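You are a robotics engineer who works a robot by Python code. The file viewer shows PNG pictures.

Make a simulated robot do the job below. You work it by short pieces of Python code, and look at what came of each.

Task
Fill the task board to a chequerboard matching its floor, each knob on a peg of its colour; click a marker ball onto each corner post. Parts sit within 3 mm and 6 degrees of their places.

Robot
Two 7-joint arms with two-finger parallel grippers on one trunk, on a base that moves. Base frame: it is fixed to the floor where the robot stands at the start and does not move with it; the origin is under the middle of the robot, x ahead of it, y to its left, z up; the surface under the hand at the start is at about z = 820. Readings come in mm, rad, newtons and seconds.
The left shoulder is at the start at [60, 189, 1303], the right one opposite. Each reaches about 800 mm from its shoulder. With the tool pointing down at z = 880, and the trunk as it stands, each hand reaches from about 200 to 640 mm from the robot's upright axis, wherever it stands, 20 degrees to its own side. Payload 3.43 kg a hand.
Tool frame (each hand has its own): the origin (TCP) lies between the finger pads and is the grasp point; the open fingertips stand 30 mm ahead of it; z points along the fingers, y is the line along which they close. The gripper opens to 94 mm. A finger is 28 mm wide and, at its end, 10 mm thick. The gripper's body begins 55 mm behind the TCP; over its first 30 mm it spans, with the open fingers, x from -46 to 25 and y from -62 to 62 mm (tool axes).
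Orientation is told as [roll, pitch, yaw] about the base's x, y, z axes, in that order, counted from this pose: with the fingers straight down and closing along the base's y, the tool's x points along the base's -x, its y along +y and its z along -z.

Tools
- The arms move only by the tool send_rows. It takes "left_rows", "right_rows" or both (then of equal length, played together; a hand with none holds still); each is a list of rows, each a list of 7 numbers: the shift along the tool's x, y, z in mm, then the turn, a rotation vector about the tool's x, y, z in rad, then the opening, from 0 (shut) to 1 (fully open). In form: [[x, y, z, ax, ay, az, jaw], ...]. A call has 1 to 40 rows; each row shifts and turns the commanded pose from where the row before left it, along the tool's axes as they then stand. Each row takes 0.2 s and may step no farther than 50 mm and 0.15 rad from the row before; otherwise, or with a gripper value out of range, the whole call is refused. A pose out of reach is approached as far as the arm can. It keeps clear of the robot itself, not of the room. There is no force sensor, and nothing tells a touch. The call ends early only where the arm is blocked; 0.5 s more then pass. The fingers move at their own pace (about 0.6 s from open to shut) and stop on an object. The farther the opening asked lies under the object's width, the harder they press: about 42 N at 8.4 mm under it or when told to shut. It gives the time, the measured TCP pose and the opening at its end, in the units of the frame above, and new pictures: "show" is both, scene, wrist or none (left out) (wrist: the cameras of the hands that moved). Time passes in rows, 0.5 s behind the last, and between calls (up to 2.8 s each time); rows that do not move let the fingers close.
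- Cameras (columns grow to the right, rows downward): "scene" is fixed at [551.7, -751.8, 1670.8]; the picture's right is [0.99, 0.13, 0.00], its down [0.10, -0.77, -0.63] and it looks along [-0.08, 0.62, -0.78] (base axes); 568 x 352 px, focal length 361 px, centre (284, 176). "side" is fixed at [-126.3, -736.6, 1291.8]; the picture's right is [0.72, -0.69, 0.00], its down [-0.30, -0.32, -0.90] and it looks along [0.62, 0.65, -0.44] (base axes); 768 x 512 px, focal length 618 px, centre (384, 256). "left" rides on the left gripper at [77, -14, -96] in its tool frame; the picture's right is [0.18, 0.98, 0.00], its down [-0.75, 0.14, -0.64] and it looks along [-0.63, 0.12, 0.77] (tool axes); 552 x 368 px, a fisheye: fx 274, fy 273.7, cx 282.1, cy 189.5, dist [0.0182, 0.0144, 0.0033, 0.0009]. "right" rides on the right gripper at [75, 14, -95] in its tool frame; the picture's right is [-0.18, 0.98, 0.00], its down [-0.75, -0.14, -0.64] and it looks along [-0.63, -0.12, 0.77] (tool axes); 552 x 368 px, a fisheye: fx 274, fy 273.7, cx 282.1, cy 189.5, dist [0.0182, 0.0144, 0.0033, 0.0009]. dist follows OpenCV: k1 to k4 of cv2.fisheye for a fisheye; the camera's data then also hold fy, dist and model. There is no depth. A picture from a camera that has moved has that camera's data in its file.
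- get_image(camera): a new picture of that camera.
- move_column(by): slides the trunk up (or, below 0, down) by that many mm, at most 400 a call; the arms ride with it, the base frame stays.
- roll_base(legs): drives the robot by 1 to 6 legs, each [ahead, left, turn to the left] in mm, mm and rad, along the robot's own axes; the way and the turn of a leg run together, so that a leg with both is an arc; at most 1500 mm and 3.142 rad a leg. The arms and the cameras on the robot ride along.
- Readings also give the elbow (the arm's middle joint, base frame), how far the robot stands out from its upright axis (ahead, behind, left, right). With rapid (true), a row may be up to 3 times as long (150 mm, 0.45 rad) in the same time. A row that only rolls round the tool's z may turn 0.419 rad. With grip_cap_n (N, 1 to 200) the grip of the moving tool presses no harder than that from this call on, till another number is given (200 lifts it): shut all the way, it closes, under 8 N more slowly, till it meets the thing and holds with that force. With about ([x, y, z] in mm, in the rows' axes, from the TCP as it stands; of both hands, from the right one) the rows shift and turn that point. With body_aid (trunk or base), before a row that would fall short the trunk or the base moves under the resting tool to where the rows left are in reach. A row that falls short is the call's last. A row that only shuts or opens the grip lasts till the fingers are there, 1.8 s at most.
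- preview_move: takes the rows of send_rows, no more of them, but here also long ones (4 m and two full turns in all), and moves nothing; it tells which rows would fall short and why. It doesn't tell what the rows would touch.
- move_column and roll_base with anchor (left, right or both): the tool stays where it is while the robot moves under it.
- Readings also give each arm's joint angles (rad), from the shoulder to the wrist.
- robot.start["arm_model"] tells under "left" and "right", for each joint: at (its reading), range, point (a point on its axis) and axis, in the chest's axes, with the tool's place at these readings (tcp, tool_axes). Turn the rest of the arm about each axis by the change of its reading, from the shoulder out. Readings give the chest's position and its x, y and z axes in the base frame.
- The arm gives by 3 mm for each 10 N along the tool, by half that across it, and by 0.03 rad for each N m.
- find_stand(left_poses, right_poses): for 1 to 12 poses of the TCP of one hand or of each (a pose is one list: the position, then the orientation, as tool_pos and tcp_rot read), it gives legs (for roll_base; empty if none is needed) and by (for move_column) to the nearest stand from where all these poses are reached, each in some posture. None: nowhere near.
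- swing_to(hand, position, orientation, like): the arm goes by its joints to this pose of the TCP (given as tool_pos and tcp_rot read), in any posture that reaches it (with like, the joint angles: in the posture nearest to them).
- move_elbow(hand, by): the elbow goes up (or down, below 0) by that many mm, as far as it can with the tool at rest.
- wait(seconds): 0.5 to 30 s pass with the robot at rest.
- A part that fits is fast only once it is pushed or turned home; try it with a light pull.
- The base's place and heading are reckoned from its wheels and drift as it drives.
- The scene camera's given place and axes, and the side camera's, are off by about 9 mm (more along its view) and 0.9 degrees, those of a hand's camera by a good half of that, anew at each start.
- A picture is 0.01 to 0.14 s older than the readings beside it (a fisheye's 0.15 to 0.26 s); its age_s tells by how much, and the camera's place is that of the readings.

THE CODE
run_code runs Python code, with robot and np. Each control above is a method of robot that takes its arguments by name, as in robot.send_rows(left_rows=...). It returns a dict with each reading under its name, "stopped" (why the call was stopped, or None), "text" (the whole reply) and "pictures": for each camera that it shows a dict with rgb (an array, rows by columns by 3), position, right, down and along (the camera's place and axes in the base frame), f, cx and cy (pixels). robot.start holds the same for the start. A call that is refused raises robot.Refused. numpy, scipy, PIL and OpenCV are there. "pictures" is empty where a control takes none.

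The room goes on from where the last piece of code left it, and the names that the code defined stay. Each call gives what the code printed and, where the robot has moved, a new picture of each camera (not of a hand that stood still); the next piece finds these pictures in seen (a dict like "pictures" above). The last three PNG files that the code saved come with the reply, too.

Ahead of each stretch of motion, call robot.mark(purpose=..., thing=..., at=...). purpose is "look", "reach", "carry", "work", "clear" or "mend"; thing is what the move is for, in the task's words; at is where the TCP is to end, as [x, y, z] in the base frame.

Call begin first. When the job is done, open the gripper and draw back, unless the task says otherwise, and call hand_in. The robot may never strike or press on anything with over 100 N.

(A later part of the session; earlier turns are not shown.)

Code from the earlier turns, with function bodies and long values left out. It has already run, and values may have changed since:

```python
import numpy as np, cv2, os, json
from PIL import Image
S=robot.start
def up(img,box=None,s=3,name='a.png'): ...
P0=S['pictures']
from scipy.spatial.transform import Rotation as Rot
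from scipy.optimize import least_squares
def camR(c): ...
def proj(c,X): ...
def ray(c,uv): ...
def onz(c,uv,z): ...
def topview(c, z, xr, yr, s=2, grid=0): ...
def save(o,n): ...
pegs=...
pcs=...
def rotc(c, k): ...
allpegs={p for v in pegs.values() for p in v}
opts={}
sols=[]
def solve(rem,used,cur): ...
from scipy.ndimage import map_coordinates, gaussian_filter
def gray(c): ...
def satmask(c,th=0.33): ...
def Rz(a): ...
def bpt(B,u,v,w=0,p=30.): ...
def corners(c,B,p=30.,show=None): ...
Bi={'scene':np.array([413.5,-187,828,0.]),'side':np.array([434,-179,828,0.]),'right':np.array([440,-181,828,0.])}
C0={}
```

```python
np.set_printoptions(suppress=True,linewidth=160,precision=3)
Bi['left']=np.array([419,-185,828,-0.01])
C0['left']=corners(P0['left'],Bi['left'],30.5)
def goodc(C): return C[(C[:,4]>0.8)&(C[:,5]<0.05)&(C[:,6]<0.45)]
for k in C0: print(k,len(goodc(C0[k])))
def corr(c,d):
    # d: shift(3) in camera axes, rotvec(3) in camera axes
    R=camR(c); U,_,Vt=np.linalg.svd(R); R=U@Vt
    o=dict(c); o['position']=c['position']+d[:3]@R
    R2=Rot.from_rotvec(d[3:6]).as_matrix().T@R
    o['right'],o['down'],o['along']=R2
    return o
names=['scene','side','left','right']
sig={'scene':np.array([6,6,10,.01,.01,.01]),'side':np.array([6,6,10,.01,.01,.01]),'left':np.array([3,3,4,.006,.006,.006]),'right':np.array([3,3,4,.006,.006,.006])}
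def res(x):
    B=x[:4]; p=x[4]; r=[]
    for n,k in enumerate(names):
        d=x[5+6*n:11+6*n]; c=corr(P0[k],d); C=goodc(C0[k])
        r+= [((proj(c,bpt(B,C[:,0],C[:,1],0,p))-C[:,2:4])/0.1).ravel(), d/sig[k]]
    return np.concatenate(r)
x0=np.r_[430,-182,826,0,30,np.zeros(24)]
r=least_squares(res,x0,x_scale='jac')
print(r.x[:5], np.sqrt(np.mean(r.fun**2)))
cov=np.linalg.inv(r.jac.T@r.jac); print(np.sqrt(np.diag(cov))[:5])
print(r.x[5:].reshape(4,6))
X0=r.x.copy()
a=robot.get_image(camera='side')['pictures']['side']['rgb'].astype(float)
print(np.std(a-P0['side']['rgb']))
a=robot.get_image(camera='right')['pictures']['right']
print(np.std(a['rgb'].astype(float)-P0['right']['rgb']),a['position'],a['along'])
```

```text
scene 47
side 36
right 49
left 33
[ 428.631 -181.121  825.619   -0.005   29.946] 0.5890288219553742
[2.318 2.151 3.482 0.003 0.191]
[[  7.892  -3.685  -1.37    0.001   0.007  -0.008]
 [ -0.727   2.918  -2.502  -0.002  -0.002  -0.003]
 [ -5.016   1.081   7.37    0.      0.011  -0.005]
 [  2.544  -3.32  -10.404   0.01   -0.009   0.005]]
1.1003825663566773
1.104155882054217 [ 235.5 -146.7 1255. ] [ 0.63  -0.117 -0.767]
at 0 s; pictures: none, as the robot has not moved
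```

```python
def avgimg(cam,n=6):
    ps=[robot.get_image(camera=cam)['pictures'][cam] for _ in range(n)]
    c=dict(ps[-1]); c['rgb']=np.mean([p['rgb'].astype(np.float32) for p in ps],0)
    return c
def gam(im,g=0.6): return (255*(np.clip(im,0,255)/255.)**g).astype(np.uint8)
def upg(img,box,s,name,g=1.0,step=20):
    o=cv2.resize(np.asarray(img,np.float32)[box[1]:box[3],box[0]:box[2]],None,fx=s,fy=s,interpolation=cv2.INTER_CUBIC)
    o=gam(o,g).copy()
    for x in range(int(np.ceil(box[0]/step))*step,box[2],step):
        r=int((x-box[0]+0.5)*s); cv2.line(o,(r,0),(r,8),(255,0,255),1); cv2.putText(o,str(x),(r-10,20),0,0.35,(255,255,0),1)
    for y in range(int(np.ceil(box[1]/step))*step,box[3],step):
        r=int((y-box[1]+0.5)*s); cv2.line(o,(0,r),(8,r),(255,0,255),1); cv2.putText(o,str(y),(10,r+4),0,0.35,(255,255,0),1)
    if name: save(o,name)
    return o
A0={k:avgimg(k,5) for k in names}
upg(A0['left']['rgb'],(40,80,520,330),3,'a.png',0.55)
upg(A0['right']['rgb'],(90,100,470,330),4,'b.png',0.55)
upg(A0['side']['rgb'],(190,0,390,140),6,'c.png',0.7)
```

```text
at 0 s; pictures: a.png, b.png, c.png
```

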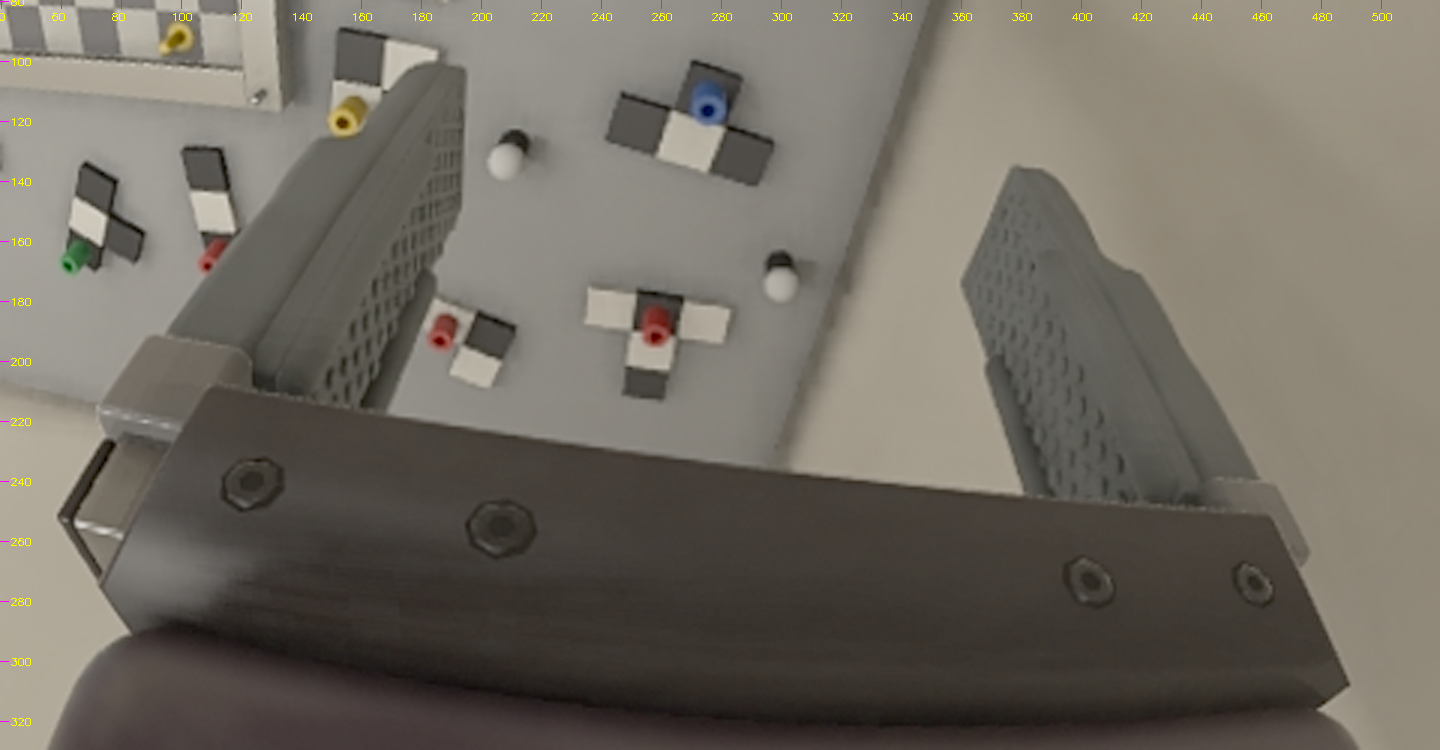

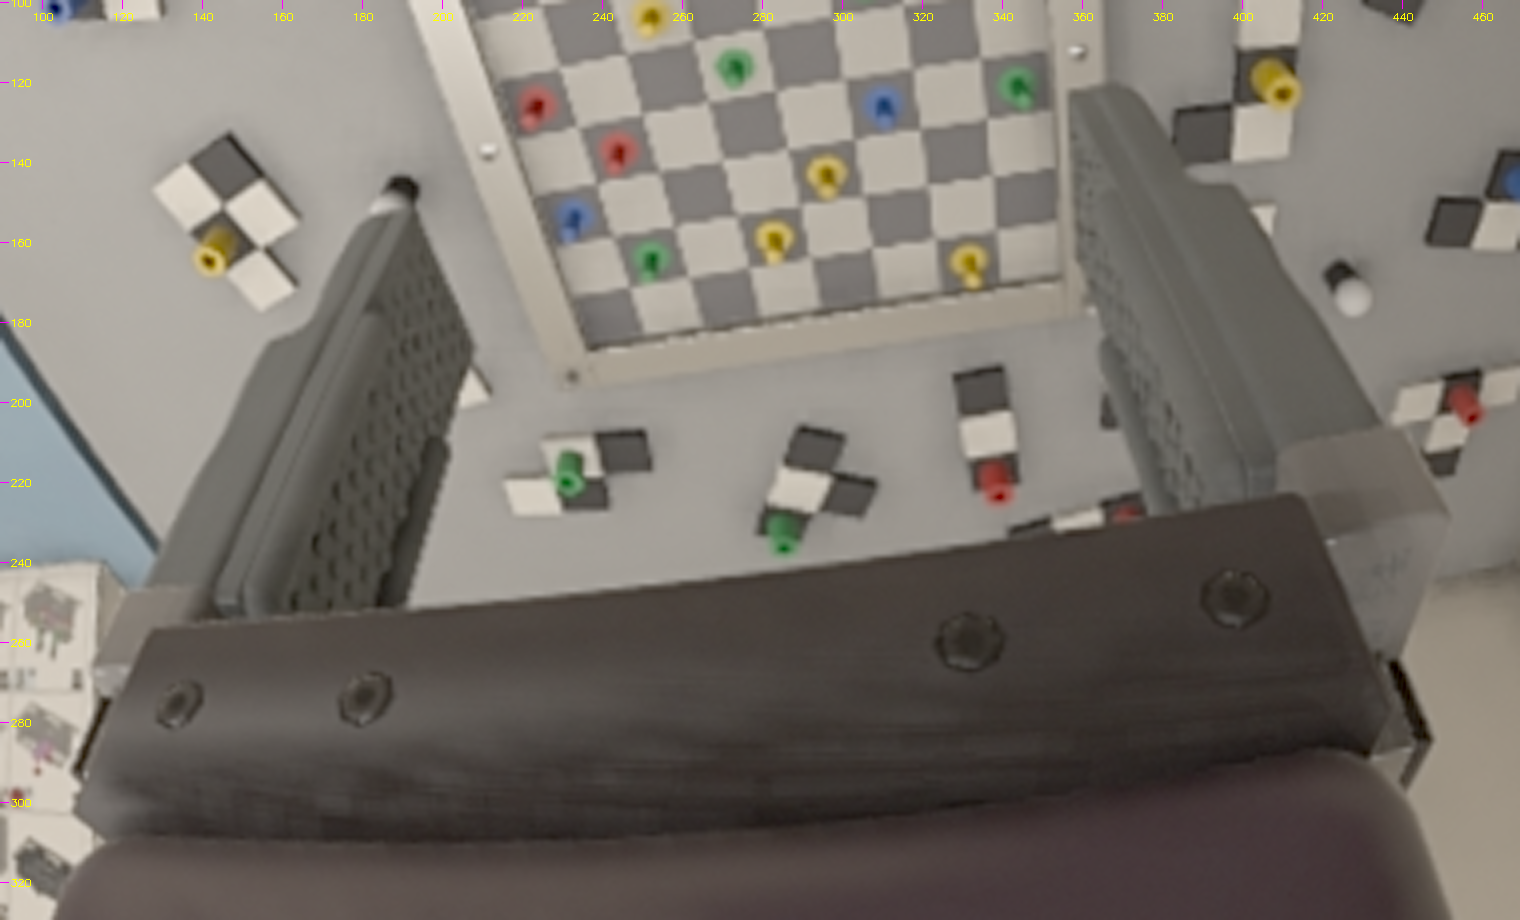

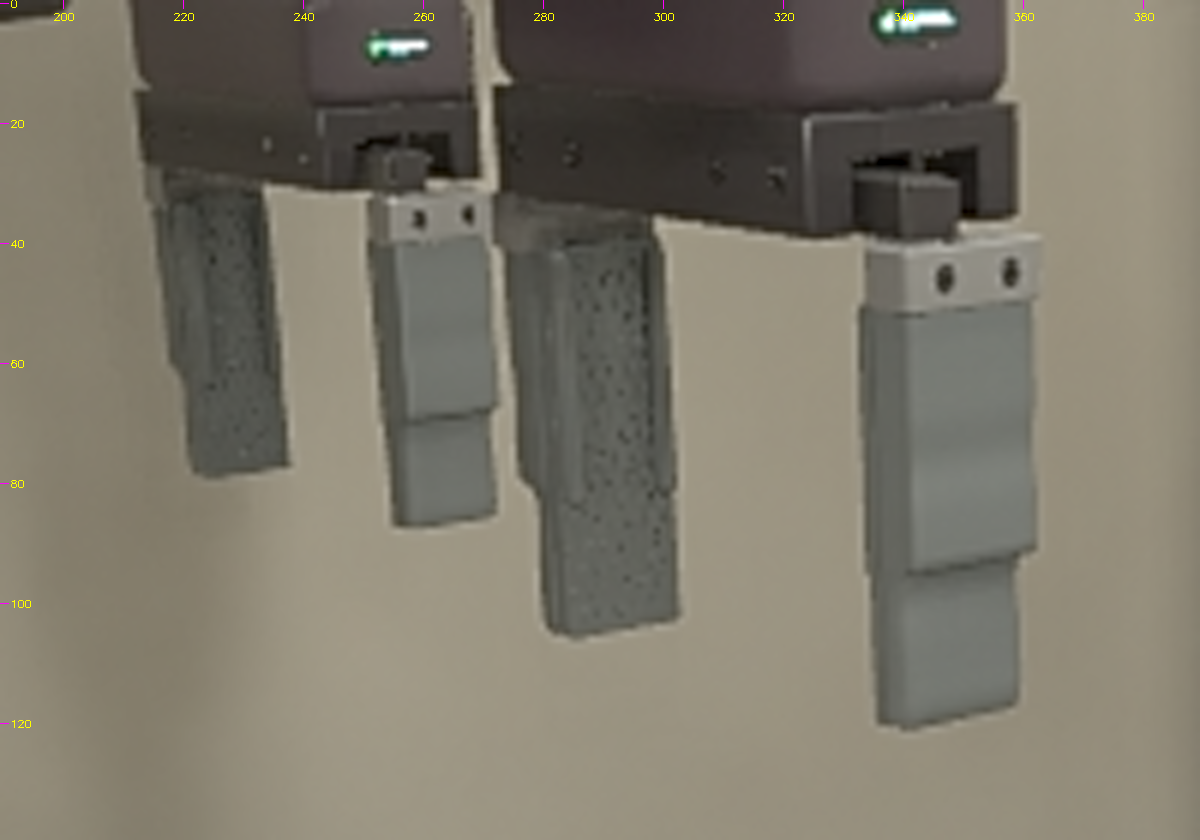

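```python
R0=np.diag([-1.,1,-1])
def toolR(rpy): return Rot.from_euler('xyz',rpy).as_matrix()@R0
def pose(S,h): return np.array(S[h+'_tool_pos'],float),toolR(S[h+'_tcp_rot'])
# nominal camera in tool frame
def cam_in_tool(c,p,R):
    o=dict(c); o['position']=(c['position']-p)@R
    for k in('right','down','along'): o[k]=np.asarray(c[k])@R
    o.pop('rgb',None); return o
CT={h:cam_in_tool(P0[h],*pose(S,h)) for h in('left','right')}
for h in CT: print(h,CT[h]['position'],camR(CT[h]))
def cam_world(ct,p,R,rgb=None):
    o=dict(ct); o['position']=p+R@ct['position']
    for k in('right','down','along'): o[k]=R@ct[k]
    if rgb is not None: o['rgb']=rgb
    return o
GF={'left':np.array([[123.5,240.5],[457.2,273.8],[206.5,255.5],[402.8,273.2],[109.2,207.8],[462.8,251.5],[73.2,273.8],[489.5,307.8],[194.5,102.2],[377.2,134.8],[193.5,149.5],[359.8,174.5]]),
'right':np.array([[134.25,275.25],[398.5,249],[181,274],[332,260],[127.5,256.75],[414.5,222.5],[108.25,302.5],[436.5,277.5],[192.75,149.75],[356.75,122.25],[208,187.5],[359,163.25]])}
GS=np.array([.4,.4,.4,.4,.8,.8,1.5,1.5,.8,.8,1.2,1.2])
def gpts(g,w):
    xs,zs,y1,y2,xb,yb,zb,zb2,fw=g
    P=[]
    for (x,y,z) in [(xs,y1,zs),(xs,y2,zs),(xb,yb,zb),(xb,yb,zb2),(fw,w/2,30),(-fw,w/2,30)]:
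        P+=[(x,-y,z),(x,y,z)]
    return np.array(P)
g0=np.array([22,-50,42,22,22,50,-42,-62,13.])
SF=[('right',(1,-57,30),(341.2,121.2)),('right',(-1,-57,30),(359.3,117.3)),('right',(1,47,30),(285.8,105.8)),('right',(-1,47,30),(302.8,102.3)),
    ('left',(1,-57,30),(259.5,87.5)),('left',(-1,-57,30),(272.3,85.3)),('left',(1,47,30),(224.8,79.2)),('left',(-1,47,30),(237.8,77.2))]
sig['left']=sig['right']=np.array([4,4,8,.007,.007,.007])
def res2(x,parts=False):
    B=x[:4]; p=x[4]; g=x[29:38]; r=[]
    for n,k in enumerate(names):
        d=x[5+6*n:11+6*n]; C=goodc(C0[k])
        if k in CT:
            ct=corr(CT[k],d); pp,R=pose(S,k); e=x[38+6*(n-2):44+6*(n-2)]
            c=cam_world(ct,pp+e[:3],Rot.from_rotvec(e[3:]).as_matrix()@R)
            r+=[((proj(ct,gpts(g,94))-GF[k])/GS[:,None]).ravel(), e/np.array([.7,.7,.7,.002,.002,.002])]
        else: c=corr(P0[k],d)
        r+= [((proj(c,bpt(B,C[:,0],C[:,1],0,p))-C[:,2:4])/0.1).ravel(), d/sig[k]]
        if k=='side':
            for h,q,uv in SF:
                pp,R=pose(S,h); r.append((proj(c,pp+R@np.array([q[0]*g[8],q[1],q[2]]))-uv)/0.8)
    r.append(np.array([(g[8]-13.5)/0.7]))
    return r if parts else np.concatenate(r)
r=least_squares(res2,np.r_[X0,g0,np.zeros(12)],x_scale='jac')
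print(r.x[:5], np.sqrt(np.mean(r.fun**2)))
sd=np.sqrt(np.diag(np.linalg.inv(r.jac.T@r.jac))); print(sd[:5])
print(r.x[5:29].reshape(4,6)); print(sd[5:29].reshape(4,6)); print(r.x[29:38]); print(r.x[38:])
for q in res2(r.x,True):
    if len(q)<30: print(np.round(q,1))
X1=r.x.copy()
```

```text
left [ 75.307 -13.228 -96.763] [[ 0.182  0.983  0.002]
 [-0.753  0.141 -0.643]
 [-0.632  0.116  0.766]]
right [ 76.284  14.605 -94.586] [[-0.183  0.983 -0.002]
 [-0.752 -0.142 -0.643]
 [-0.633 -0.116  0.766]]
[ 429.367 -178.455  829.953   -0.003   29.861] 0.5768994063381107
[0.527 0.658 0.83  0.001 0.071]
[[  9.809  -7.944  -0.099   0.001   0.006  -0.009]
 [ -0.397  -1.956   0.169  -0.002  -0.004  -0.004]
 [ -3.036   2.513   6.538  -0.      0.011  -0.004]
 [  3.645   0.248 -11.353   0.01   -0.007   0.004]]
[[1.844 1.684 2.283 0.001 0.002 0.001]
 [1.177 0.771 2.169 0.001 0.001 0.001]
 [0.267 0.31  0.497 0.002 0.002 0.001]
 [0.33  0.338 0.531 0.002 0.002 0.001]]
[ 24.677 -62.879  38.519  21.128  23.838  46.07  -54.375 -72.615  13.614]
[ 0.078 -0.387  1.055 -0.002  0.     0.002 -0.904  1.015  0.221 -0.     0.001 -0.   ]
[ 1.6 -1.3 -0.   0.1  0.6 -0.9]
[-0.1 -0.3  0.  -0.2 -0.4 -0.4]
[-0.4 -0.6]
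[ 0.5 -0.7]
[-0.9 -0.6]
[ 0.9 -0.3]
[-2.   0.2]
[-0.1  0.2]
[-1.  -0.4]
[ 0.3 -0.3]
[-0.1 -0.5  0.4  0.8  0.2 -0.5 -0.2  0.4  0.2  0.2 -0.2 -0.3 -0.2  0.5 -0.5 -0.3  1.   0.3 -0.5 -0.1  0.5 -0.6 -0.4  0.4]
[ 0.1 -0.6  1.5 -1.   0.2  1.2]
[-0.8  0.6  0.8 -0.1  1.6 -0.6]
[-0.1  0.1 -0.5  0.5  0.3 -0.3  0.5 -0.2 -0.7 -0.3 -0.2  0.5 -0.2  0.1  0.4 -0.5  0.7  1.1 -0.8  0.   0.7 -1.1 -0.9 -0.3]
[-1.3  1.4  0.3 -0.2  0.3 -0.1]
[ 0.9  0.1 -1.4  1.4 -1.   0.6]
[0.2]
at 0 s; pictures: none, as the robot has not moved
```

```python
G=dict(p=29.9,h=6.,g=0.3,kr=8.,kh=20.,zt=822.)   # pitch, plate, inset, knob radius, knob height, table
def chroma(rgb,col):
    r,g,b=[rgb[...,i].astype(np.float32) for i in range(3)]
    g=g/0.97; b=b/0.9
    return {'R':r-g,'G':g-r,'B':b-r,'Y':(r+g)/2-b}[col]
def chan(c,key):
    d=c.setdefault('_ch',{})
    if d.get('id') is not c['rgb']: d.clear(); d['id']=c['rgb']
    if key not in d:
        d[key]=gray(c) if key=='L' else chroma(c['rgb'],key)
    return d[key]
def hit_box(o,X,lo,hi):
    d=X-o
    with np.errstate(divide='ignore',invalid='ignore'):
        t1=(np.array(lo)-o)/d; t2=(np.array(hi)-o)/d
    a=np.minimum(t1,t2).max(-1); b=np.maximum(t1,t2).min(-1)
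    return (a<b)&(a<0.999)&(b>0)
def hit_cyl(o,X,cxy,r,z0,z1):
    d=X-o; oc=o[:2]-np.asarray(cxy)[:2]
    A=(d[:,:2]**2).sum(1)+1e-12; Bq=d[:,:2]@oc; Cq=oc@oc-r*r
    disc=Bq**2-A*Cq; s=np.sqrt(np.maximum(disc,0))
    ta=(-Bq-s)/A; tb=(-Bq+s)/A
    tz0=(z0-o[2])/d[:,2]; tz1=(z1-o[2])/d[:,2]
    a=np.maximum(ta,np.minimum(tz0,tz1)); b=np.minimum(tb,np.maximum(tz0,tz1))
    return (disc>0)&(a<b)&(a<1)&(b>0)
def hit_hand(o,X,p,R,w,m=1.5):
    o=(o-p)@R; X=(X-p)@R; h=hit_box(o,X,(-48,-62,-130),(24.5+m*.6,62,-54.4+m*.6))
    for s in(-1,1):
        for (x,t,z0,z1) in((14,10.5,-5,30),(16.5,18,-56,6)):
            ys=sorted([s*(w/2-m),s*(w/2+t+m)])
            h|=hit_box(o,X,(-x-m,ys[0],z0),(x+m,ys[1],z1+m))
    return h
def piece_samples(n,ol,nper=4):
    # ol: camera origin in piece frame (origin: knob axis at the plate's underside). returns rows of
    # [cu,cv (in pitches), iu,iv (inset dir), top(1)/bottom(0), tangent(2), bright dir(2), kind]
    col,w,cells,_,_=pcs[n]; cs=set(cells); out=[]; p=G['p']
    ts=np.linspace(-.32,.32,nper)
    for (r,q) in cells:
        white=((r+q)%2==0)==bool(w); c=np.array([-r,-q],float)
        for dr,dq in((1,0),(-1,0),(0,1),(0,-1)):
            d=np.array([-dr,-dq],float); t=np.array([-d[1],d[0]])
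            inner=(r+dr,q+dq) in cs
            if inner and not white: continue
            for s in ts:
                e=c+d*.5+t*s
                facing=(ol[:2]-e*p)@d>0
                if inner: out.append([*e,0,0,1,*t,*(-d),0])
                elif white: out.append([*e,*(-d),1,*t,*(-d),3 if facing else 1])
                else: out.append([*e,*(-d),0 if facing else 1,*t,*d,4 if facing else 2])
    return np.array(out)
def samp_local(Sm,p,g,h): return np.c_[Sm[:,:2]*p+Sm[:,2:4]*g,Sm[:,4]*h]
def measure(c,X,T,Bd,key='L',L=3.,minc=4.):
    g=chan(c,key)
    uv=proj(c,X); t=proj(c,X+T*.5)-uv; t/=np.linalg.norm(t,axis=1,keepdims=True)
    nn=np.c_[-t[:,1],t[:,0]]; nn*=np.sign(((proj(c,X+Bd*.5)-uv)*nn).sum(1))[:,None]
    s=np.arange(-L-1.5,L+1.51,.25)
    pr=0
    for a in(-1,0,1):
        Q=uv[:,None]+nn[:,None]*s[None,:,None]+a*.8*t[:,None]
        pr=pr+map_coordinates(g,[Q[...,1],Q[...,0]],order=1,mode='nearest')/3
    from scipy.ndimage import gaussian_filter1d
    d=gaussian_filter1d(pr,2.6,axis=1,order=1,mode='nearest')*4
    wgt=np.exp(-.5*(s/(1.3*L))**2); k=np.argmax((d*wgt)[:,6:-6],1)+6; I=np.arange(len(k))
    for _ in range(3):
        k=np.clip(k+(d[I,k+1]>d[I,k])-(d[I,k-1]>d[I,k])*1,2,len(s)-3)
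    a,b,e=d[I,k-1],d[I,k],d[I,k+1]
    off=s[k]+.25*np.clip(.5*(a-e)/np.minimum(a-2*b+e,-1e-6),-1,1)
    H,W=g.shape
    ok=(b>minc)&(np.abs(off)<L)&(uv[:,0]>4)&(uv[:,0]<W-5)&(uv[:,1]>4)&(uv[:,1]<H-5)
    if c.get('model')=='fisheye': ok&=np.hypot(uv[:,0]-c['cx'],uv[:,1]-c['cy'])<300
    return uv+nn*off[:,None],nn,ok,b
PP={n:np.array([v[3][0],v[3][1],np.radians(v[4])]) for n,v in pcs.items()}
PZ={n:None for n in pcs}
def pz(n): return G['zt'] if PZ[n] is None else PZ[n]
def occl(c,X,hands=(),skip=None,m=1.5):
    o=c['position']; h=np.zeros(len(X),bool)
    for n,q in PP.items():
        if n!=skip: h|=hit_cyl(o,X,q[:2],G['kr']+m,pz(n)+G['h']-.5,pz(n)+G['h']+G['kh']+m)
    for (p,R,w) in hands: h|=hit_hand(o,X,p,R,w)
    return h
def meas_piece(c,n,L=3.,hands=(),nper=4):
    q=PP[n]; Rp=Rz(q[2]); t=np.r_[q[:2],pz(n)]
    Sm=piece_samples(n,(c['position']-t)@Rp,nper)
    X=samp_local(Sm,G['p'],G['g'],G['h'])@Rp.T+t
    z=np.zeros((len(Sm),1))
    uv,nn,ok,b=measure(c,X,np.c_[Sm[:,5:7],z]@Rp.T,np.c_[Sm[:,7:9],z]@Rp.T,'L',L)
    ok&=~occl(c,X,hands,m=3)
    return Sm[ok],uv[ok],nn[ok]
def cams_from(x):
    cs={}
    for n,k in enumerate(names):
        d=x[5+6*n:11+6*n]
        if k in CT:
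            pp,R=pose(S,k); e=x[38+6*(n-2):44+6*(n-2)]
            c=cam_world(corr(CT[k],d),pp+e[:3],Rot.from_rotvec(e[3:]).as_matrix()@R)
        else: c=corr(P0[k],d)
        c['rgb']=A0[k]['rgb']; cs[k]=c
    return cs
CS=cams_from(X1)
H0=[(*pose(S,h),94.) for h in('left','right')]
def draw_piece(o,c,n,s,box,t=None,Rp=None,colr=(255,0,255)):
    if t is None: q=PP[n]; Rp=Rz(q[2]); t=np.r_[q[:2],pz(n)]
    f=lambda X:((proj(c,np.array(X)@Rp.T+t)-box[:2]+.5)*s*16-8).astype(np.int32)
    p=G['p']
    for r,k in pcs[n][2]:
        a=np.linspace(-.5,.5,5)
        sq=np.r_[np.c_[a,a*0-.5],np.c_[a*0+.5,a],np.c_[-a,a*0+.5],np.c_[a*0-.5,-a]]
        cv2.polylines(o,[f(np.c_[(sq+[-r,-k])*p,np.full(20,G['h'])])],True,colr,1,cv2.LINE_AA,4)
    a=np.linspace(0,2*np.pi,30)
    for z in(G['h'],G['h']+G['kh']):
        cv2.polylines(o,[f(np.c_[G['kr']*np.cos(a),G['kr']*np.sin(a),a*0+z])],True,(0,255,255),1,cv2.LINE_AA,4)
def overlay(c,box,s,name,ns=None,g=.8):
    o=upg(c['rgb'],box,s,None,g)
    for n in (ns if ns is not None else pcs): draw_piece(o,c,n,s,np.array(box))
    if name: save(o,name)
    return o
for L in(6,4,3,2):
    for n in pcs:
        M={k:meas_piece(CS[k],n,L,H0) for k in names}
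        def f(q):
            return np.concatenate([((proj(CS[k],samp_local(m[0],G['p'],G['g'],G['h'])@Rz(q[2]).T+np.r_[q[:2],G['zt']])-m[1])*m[2]).sum(1) for k,m in M.items() if len(m[0])])
        rr=least_squares(f,PP[n],loss='soft_l1',f_scale=.5); PP[n]=rr.x
        if L==2: print(n,rr.x[:2],np.degrees(rr.x[2]).round(1),[len(m[0]) for m in M.values()],np.median(abs(rr.fun)).round(2))
overlay(CS['side'],(130,160,640,500),3,'a.png'); overlay(CS['scene'],(160,85,420,330),5,'b.png');overlay(CS['left'],(0,0,400,240),3.5,'c.png');
```

```text
RT5 [684.229 193.278] 0.2 [59, 55, 59, 21] 0.18
RL3 [714.935  58.486] -18.2 [37, 28, 31, 0] 0.14
RU5 [740.661 -21.063] 11.3 [60, 54, 0, 4] 0.12
RI3 [ 683.835 -100.705] 2.8 [37, 35, 12, 35] 0.23
BL4 [621.233 -21.058] -4.3 [48, 40, 0, 3] 0.18
BT4 [532.02  197.524] -8.8 [47, 41, 48, 43] 0.14
BV5 [366.717 138.001] -25.6 [58, 56, 48, 60] 0.18
BS4 [ 300.943 -485.068] -16.8 [48, 46, 0, 48] 0.27
YO4 [568.933   4.328] -5.9 [43, 41, 16, 0] 0.17
YL4 [456.8    44.649] -1.7 [49, 46, 47, 34] 0.19
YT4 [274.13  233.859] 1.9 [46, 43, 0, 48] 0.14
YP5 [ 447.943 -470.368] 17.1 [57, 55, 0, 51] 0.22
GL3a [350.656   8.633] 8.0 [37, 33, 0, 36] 0.12
GT4 [ 702.817 -225.858] -26.6 [49, 45, 47, 49] 0.21
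GS4 [ 627.746 -333.879] -6.0 [48, 42, 41, 45] 0.17
GL3b [ 568.101 -410.92 ] 7.5 [37, 37, 3, 3] 0.13
at 0 s; pictures: a.png, b.png, c.png
```

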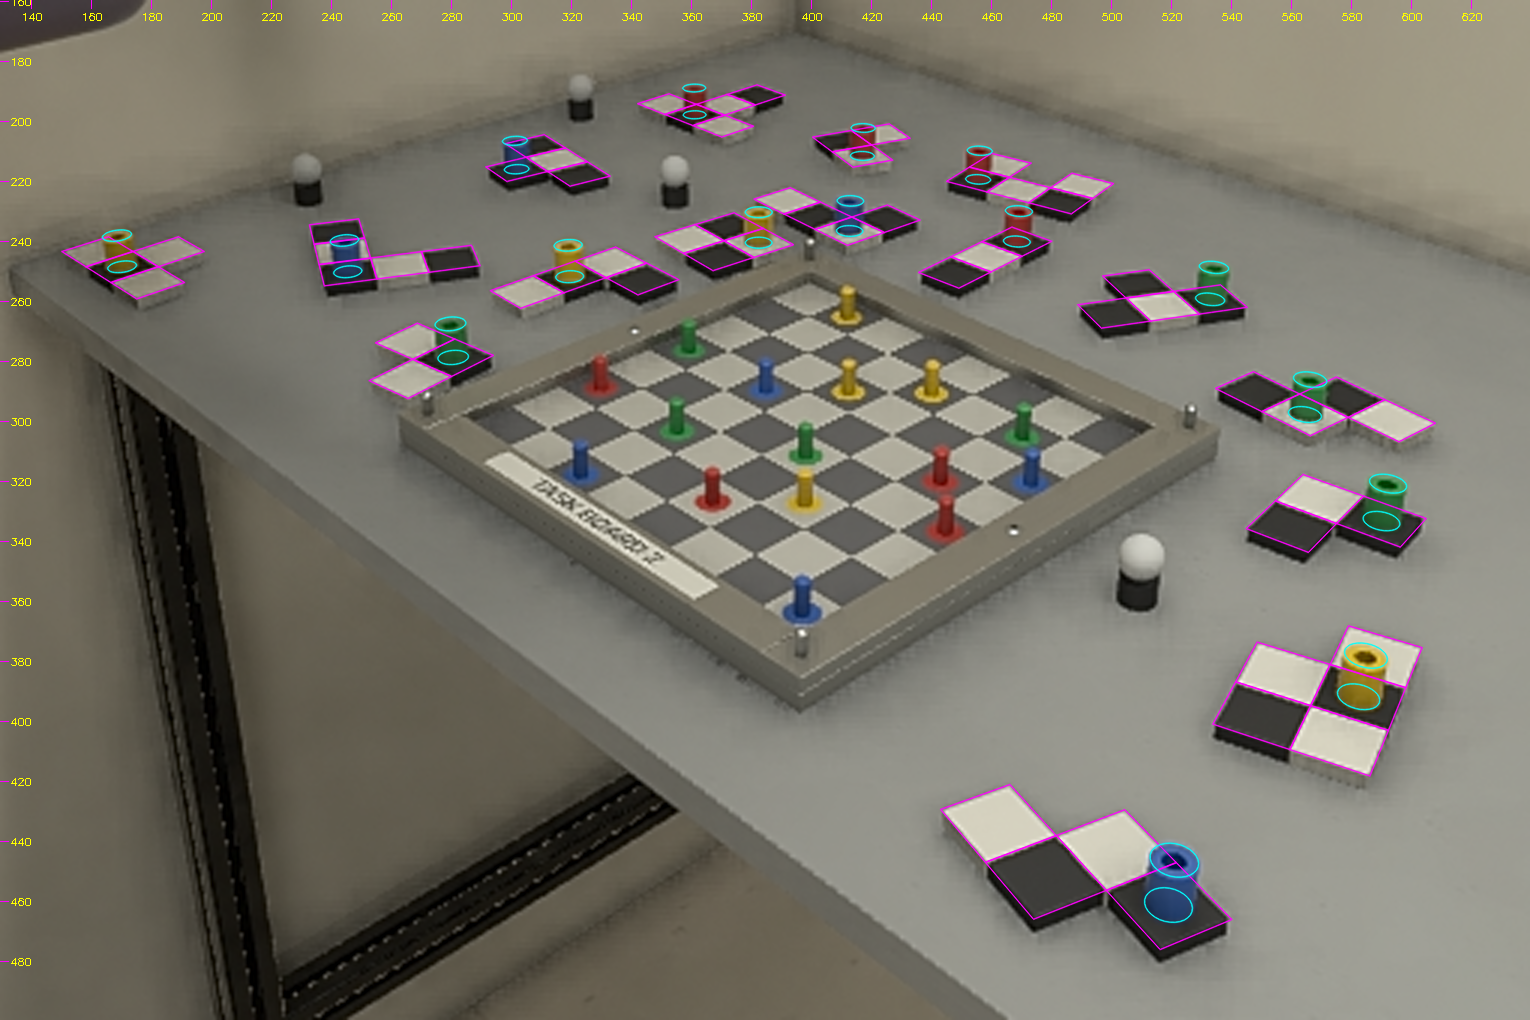

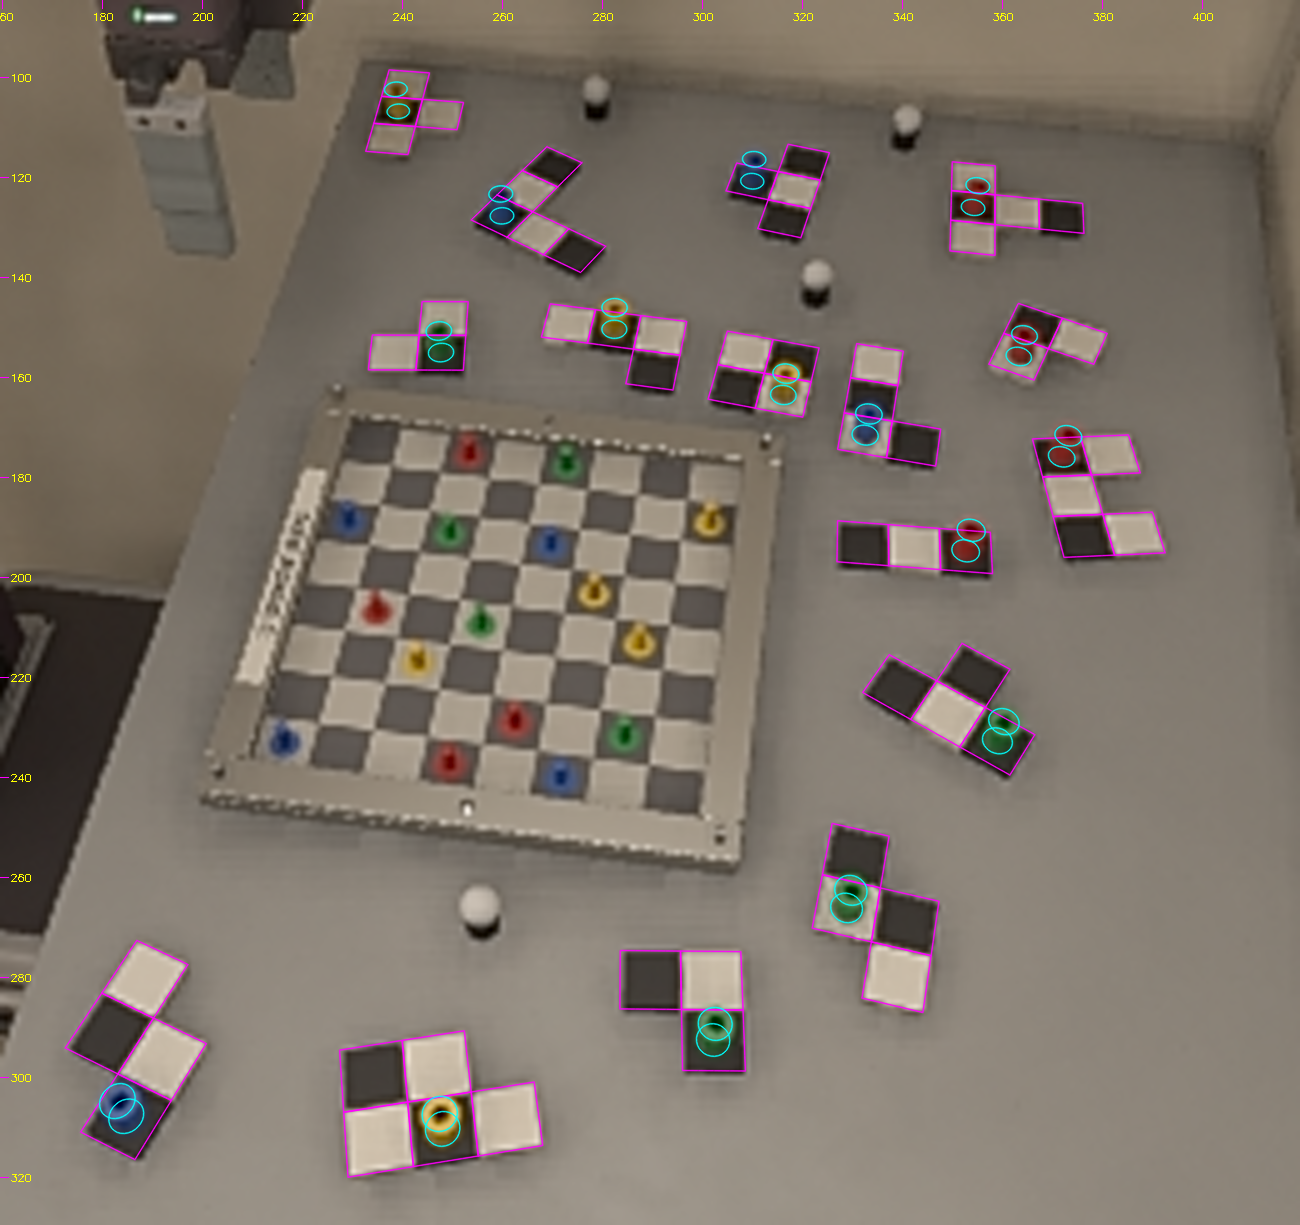

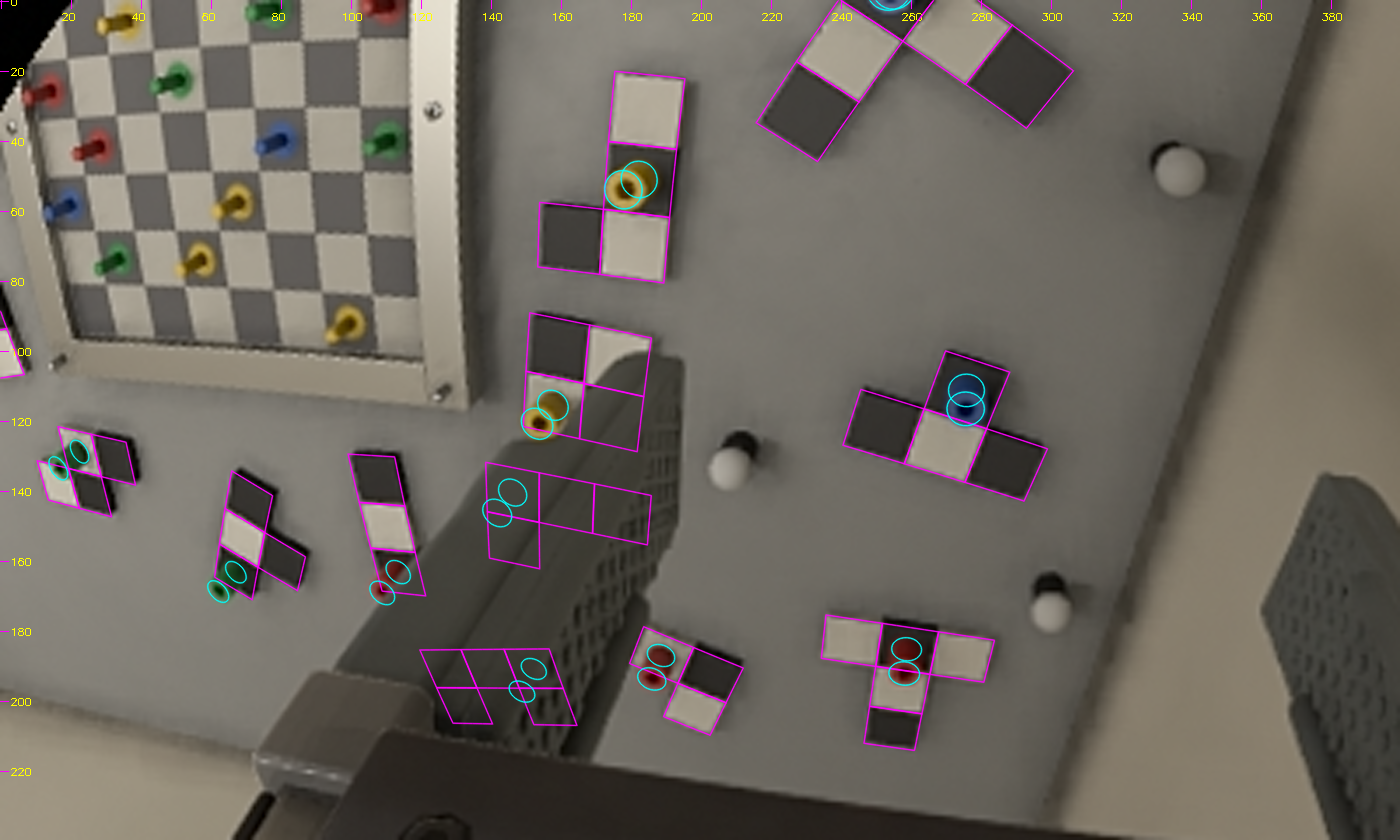

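```python
PN=list(pcs)
for k in names:
    C0[k]=corners(CS[k],X1[:4],X1[4])
def jointfit(x,L=2.):
    M={(k,n):meas_piece(CS[k],n,L,H0,6) for k in names for n in PN}
    def f(y):
        x=y[:50]; h,g,zt=y[50:53]; bias=y[53:57]; Q=y[57:].reshape(-1,3); cs=cams_from(x)
        r=[res2(x)]
        for (k,n),m in M.items():
            if len(m[0]):
                q=Q[PN.index(n)]
                r.append((((proj(cs[k],samp_local(m[0],x[4],g,h)@Rz(q[2]).T+np.r_[q[:2],zt])-m[1])*m[2]).sum(1)-bias[names.index(k)])/.25)
        return np.concatenate(r)
    return least_squares(f,np.r_[x,G['h'],G['g'],G['zt'],np.zeros(4),np.ravel([PP[n] for n in PN])],x_scale='jac',loss='soft_l1',f_scale=1.5,max_nfev=12)
for it in range(2):
    r=jointfit(X1); y=r.x; X1=y[:50].copy(); CS=cams_from(X1)
    G.update(p=y[4],h=y[50],g=y[51],zt=y[52])
    for i,n in enumerate(PN): PP[n]=y[57+3*i:60+3*i].copy()
print(y[:5],y[50:57],np.sqrt(np.mean(r.fun**2)))
print(y[5:29].reshape(4,6),y[29:50])
for n in PN: print(n,PP[n][:2],np.degrees(PP[n][2]).round(2))
a=upg(A0['side']['rgb'],(380,340,420,400),12,None,1,10);b=upg(A0['side']['rgb'],(490,310,530,370),12,None,1,10);c=upg(A0['side']['rgb'],(505,275,545,335),12,None,1,10)
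save(np.hstack([a,b,c]),'a.png')
a=upg(A0['side']['rgb'],(255,275,295,315),12,None,1,10);b=upg(A0['side']['rgb'],(380,228,420,268),12,None,1,10);c=upg(A0['side']['rgb'],(500,430,540,470),12,None,1,10)
save(np.hstack([a,b,c]),'b.png')
upg(A0['scene']['rgb'],(0,0,568,352),2.6,'c.png',.6);
```

```text
[ 429.452 -178.493  829.521   -0.004   29.896] [  7.186   0.613 819.744   0.077   0.116  -0.028   0.056] 0.6204523704342986
[[  9.601  -8.466  -1.259   0.001   0.007  -0.008]
 [ -1.07   -1.779  -0.556  -0.002  -0.003  -0.003]
 [ -3.102   2.482   6.422  -0.001   0.011  -0.004]
 [  3.866   0.329 -11.509   0.011  -0.009   0.004]] [ 24.559 -62.866  38.672  21.216  23.781  46.2   -54.384 -72.667  13.638  -0.28   -0.299   1.281  -0.001  -0.      0.002  -0.427   1.637   0.584  -0.001
   0.001  -0.   ]
RT5 [685.753 193.733] 0.34
RL3 [716.276  58.964] -18.89
RU5 [741.882 -20.534] 11.14
RI3 [ 684.881 -100.518] 3.0
BL4 [622.363 -20.236] -4.19
BT4 [533.224 198.125] -8.83
BV5 [367.287 138.612] -25.59
BS4 [ 301.136 -484.976] -16.57
YO4 [569.902   5.074] -5.35
YL4 [457.443  45.043] -1.61
YT4 [274.859 235.186] 1.93
YP5 [ 447.973 -470.645] 16.95
GL3a [351.084   9.549] 7.97
GT4 [ 703.823 -226.457] -26.84
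GS4 [ 628.608 -334.312] -6.44
GL3b [ 568.63  -410.889] 7.14
at 0 s; pictures: a.png, b.png, c.png
```

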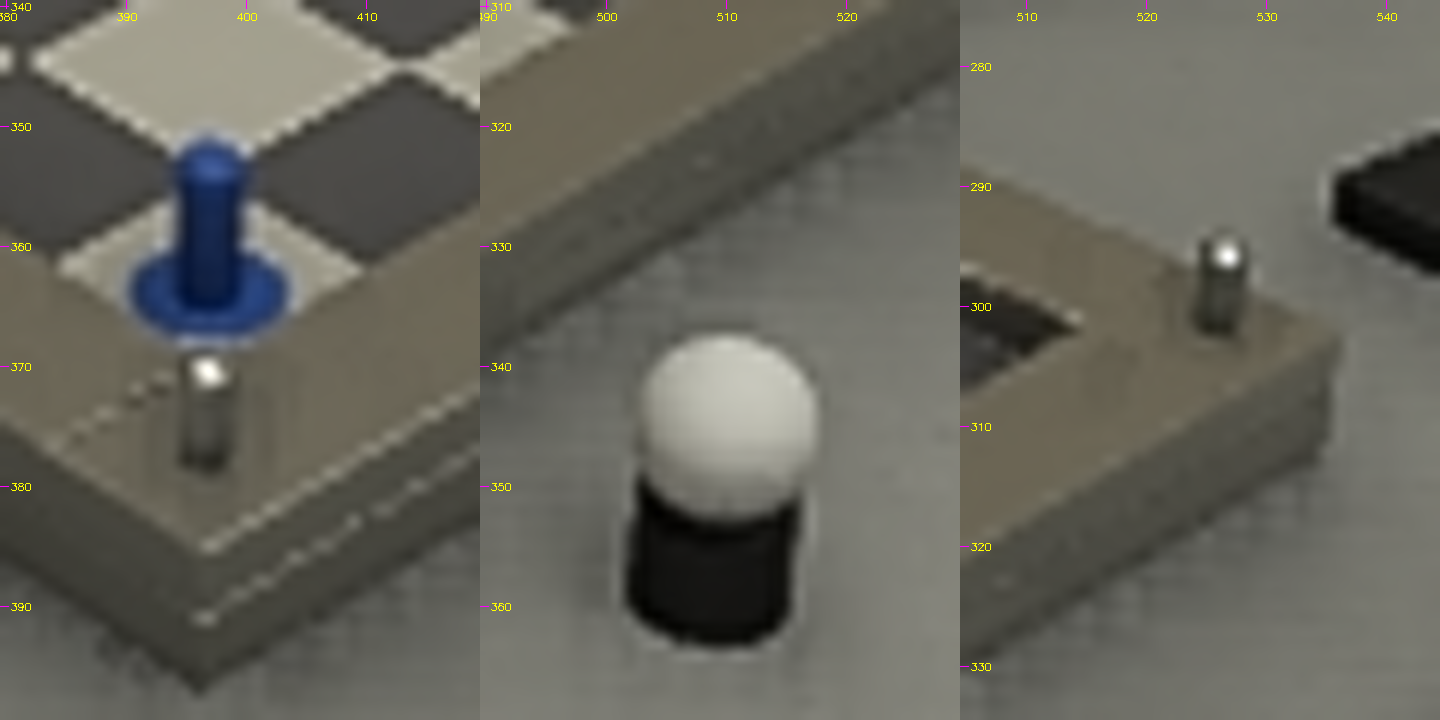

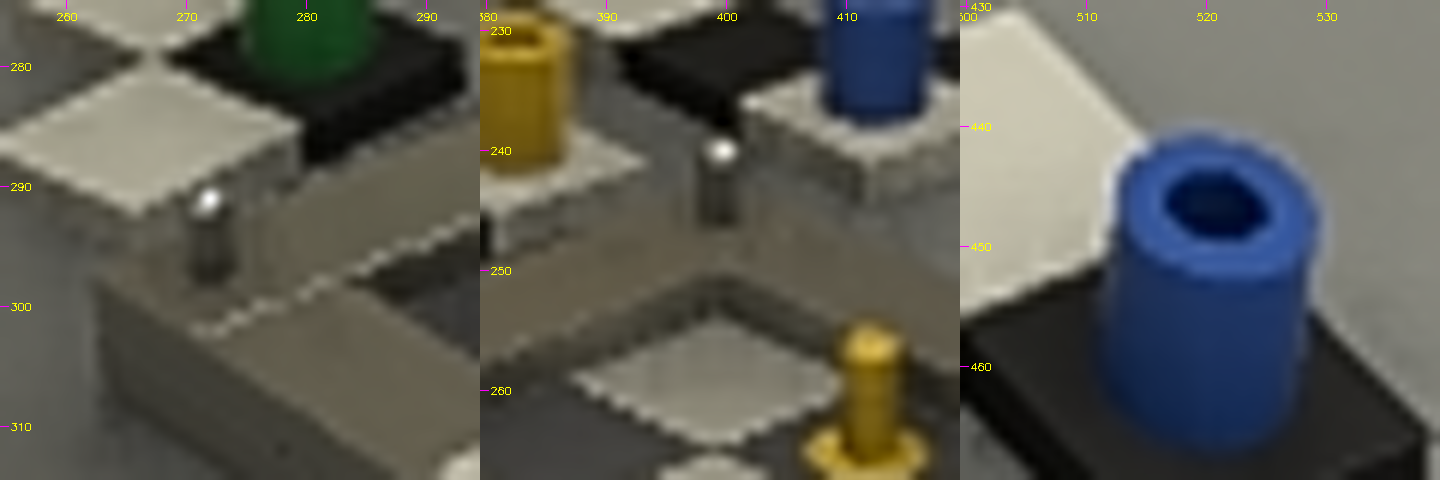

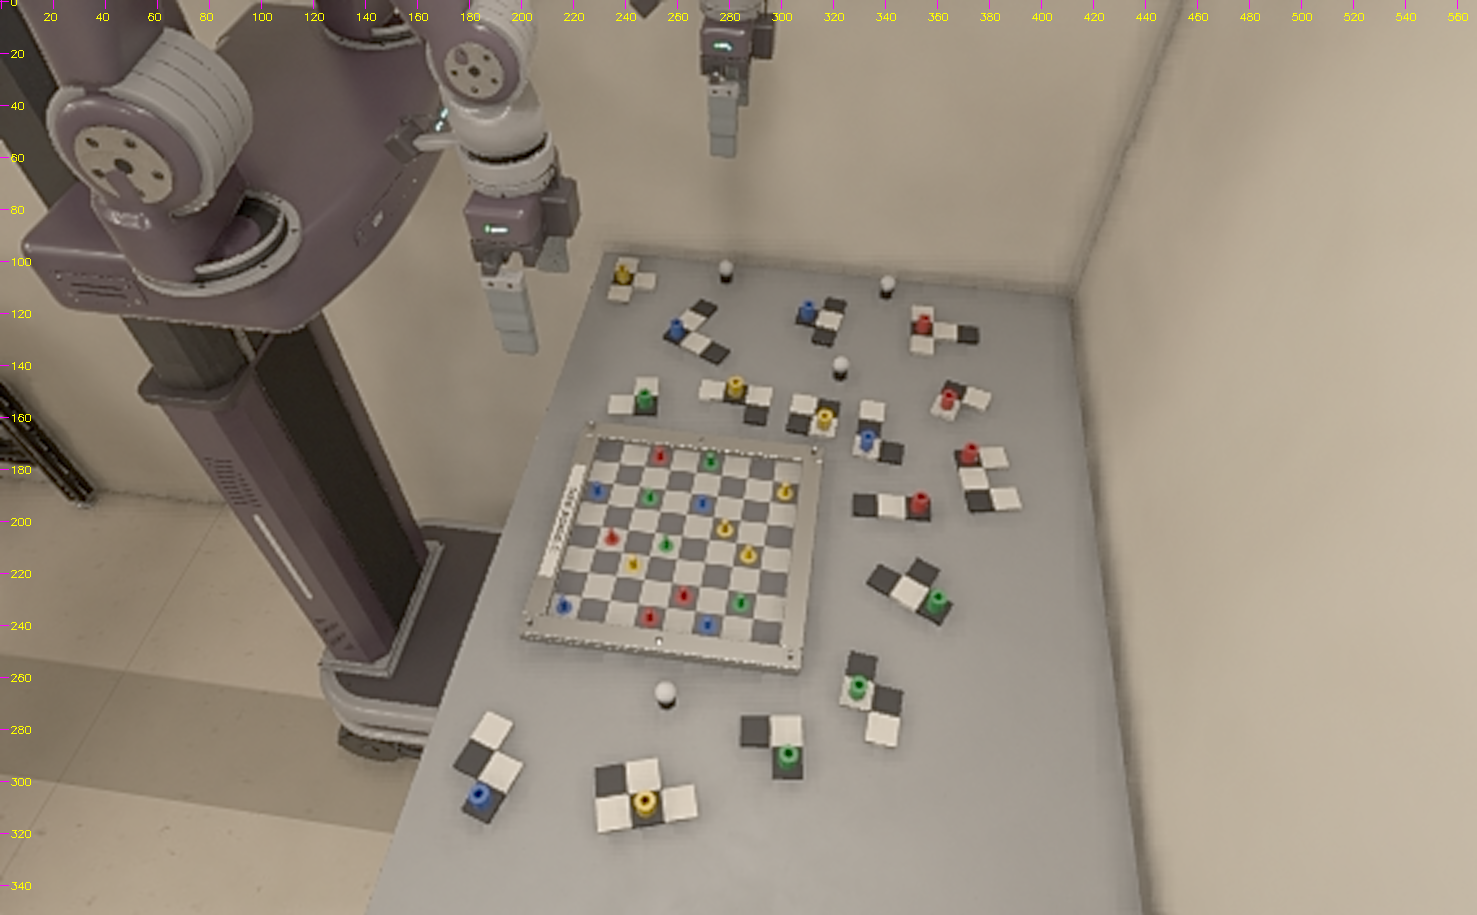

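```python
B=X1[:4].copy()
def tri(obs):
    A=np.zeros((3,3)); b=np.zeros(3)
    for c,uv in obs:
        d=ray(c,np.array(uv,float)); w=(c['f']/np.linalg.norm(c['position']-[450,-100,830]))**2
        M=(np.eye(3)-np.outer(d,d))*w; A+=M; b+=M@c['position']
    X=np.linalg.solve(A,b); return X,[np.round(proj(c,X)-uv,1) for c,uv in obs]
def zon(c,uv,xy):
    d=ray(c,np.array(uv,float)); t=((np.asarray(xy)[:2]-c['position'][:2])@d[:2])/(d[:2]@d[:2]); return c['position'][2]+t*d[2]
sd_,sc_,lf_,rt_=CS['side'],CS['scene'],CS['left'],CS['right']
pg=bpt(B,-3.5,-3.5,0,G['p']); print('peg',pg,proj(sd_,pg),zon(sd_,(396.8,352.5),pg), 'px/mm',sd_['f']/((pg-sd_['position'])@sd_['along']))
print('knob top',zon(sd_,(520.8,446.5),PP['BS4']),sd_['f']/((np.r_[PP['BS4'][:2],846]-sd_['position'])@sd_['along']))
print('frame corner',[zon(sd_,(396.5,v),onz(sd_,np.array([396.2,397.]),G['zt'])) for v in(385,391)],onz(sd_,np.array([396.2,397.]),G['zt'])-B[:3])
for z in(836,837,838):
  print(z,[np.round((onz(sd_,np.array(u),z)-B[:3])@Rz(B[3]),1)[:2] for u in[(396.5,377.6),(525.8,301.3),(272,297),(399.2,245.3),(514.5,301.5),(399,249.8)]])
balls={'b1':[(sd_,(231.9,216.0)),(sc_,(278.6,102.3)),(lf_,(336.8,48.6)),(rt_,(507.3,92.3))],
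'b2':[(sd_,(323.0,188.7)),(sc_,(340.8,108.2)),(lf_,(299.6,174.2)),(rt_,(484.5,181.8))],
'b3':[(sd_,(354.3,216.3)),(sc_,(322.8,139.3)),(lf_,(207.7,133.5)),(rt_,(427.5,173.7))],
'b4':[(sd_,(510.2,345)),(sc_,(255.6,265.4))]}
BL={}
for k,v in balls.items():
    BL[k],e=tri(v); print(k,BL[k],e)
print('b4 px/mm',sd_['f']/((BL['b4']-sd_['position'])@sd_['along']),onz(sd_,np.array([508.5,359.5]),G['zt']),[zon(sd_,(509.3,v),BL['b4']) for v in (337.4,349.5)])
print('wall floor',onz(sc_,np.array([[40,189.],[120,196.]]),0))
print('table corners',onz(sc_,np.array([[232,96.5],[412,113.5],[140,350.],[438,350]]),G['zt']))
print('wall corner',onz(sd_,np.array([[395.5,170.]]),G['zt']),tri([(sd_,(395.3,60)),(sc_,(432,58))]))
for z in(150,200,250): print('base',z,onz(sc_,np.array([[170,200.5],[150,271.],[124,260]]),z))
upg(A0['side']['rgb'],(0,0,768,512),2,'a.png',.6);
```

```text
peg [ 324.424 -282.739  829.521] [396.907 363.917] 846.8344221118197 px/mm 0.794704071795283
knob top 846.5337547507854 0.9900690965439213
frame corner [np.float64(837.4417369804252), np.float64(828.6437599267672)] [-142.326 -141.216   -9.777]
836 [array([-130.5, -130.4]), array([ 134.4, -129.7]), array([-130.2,  134.4]), array([134.1, 134.9]), array([ 121.8, -118.7]), array([121.1, 122.1])]
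837 [array([-131.4, -131.3]), array([ 132.9, -130.6]), array([-131.1,  132.9]), array([132.6, 133.4]), array([ 120.3, -119.7]), array([119.6, 120.6])]
838 [array([-132.3, -132.3]), array([ 131.4, -131.5]), array([-132. ,  131.4]), array([131.1, 131.9]), array([ 118.9, -120.6]), array([118.1, 119.2])]
b1 [414.037 260.629 841.892] [array([-0.5, -0. ]), array([0.1, 0.3]), array([-0.2,  0. ]), array([-0. ,  0.4])]
b2 [634.895 259.759 842.388] [array([-0.3,  0.1]), array([-0.1,  0.4]), array([-0. , -0.1]), array([0.1, 0.5])]
b3 [582.343  96.355 843.107] [array([-0. ,  0.1]), array([-0.1,  0.3]), array([-0.1, -0.2]), array([0.2, 0.2])]
b4 [ 446.754 -365.393  842.077] [array([-0.1, -0.1]), array([0. , 0.3])]
b4 px/mm 0.7786162625929879 [ 446.291 -365.695  819.744] [np.float64(853.2491520400039), np.float64(834.9367321670368)]
wall floor [[-985.761  311.338    0.   ]
 [-510.646  328.84     0.   ]]
table corners [[ 233.254  296.524  819.744]
 [ 891.218  297.45   819.744]
 [ 229.194 -585.393  819.744]
 [ 878.957 -495.971  819.744]]
wall corner [[885.763 294.203 819.744]] (array([ 870.998,  277.798, 1077.076]), [array([1.7, 1.9]), array([-1.8, -6.5])])
base 150 [[-149.53   241.82   150.   ]
 [-110.522 -141.686  150.   ]
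 [-247.036 -106.978  150.   ]]
base 200 [[-126.284  209.517  200.   ]
 [ -88.553 -161.433  200.   ]
 [-220.597 -127.861  200.   ]]
base 250 [[-103.038  177.213  250.   ]
 [ -66.584 -181.18   250.   ]
 [-194.159 -148.744  250.   ]]
at 0 s; pictures: a.png
```

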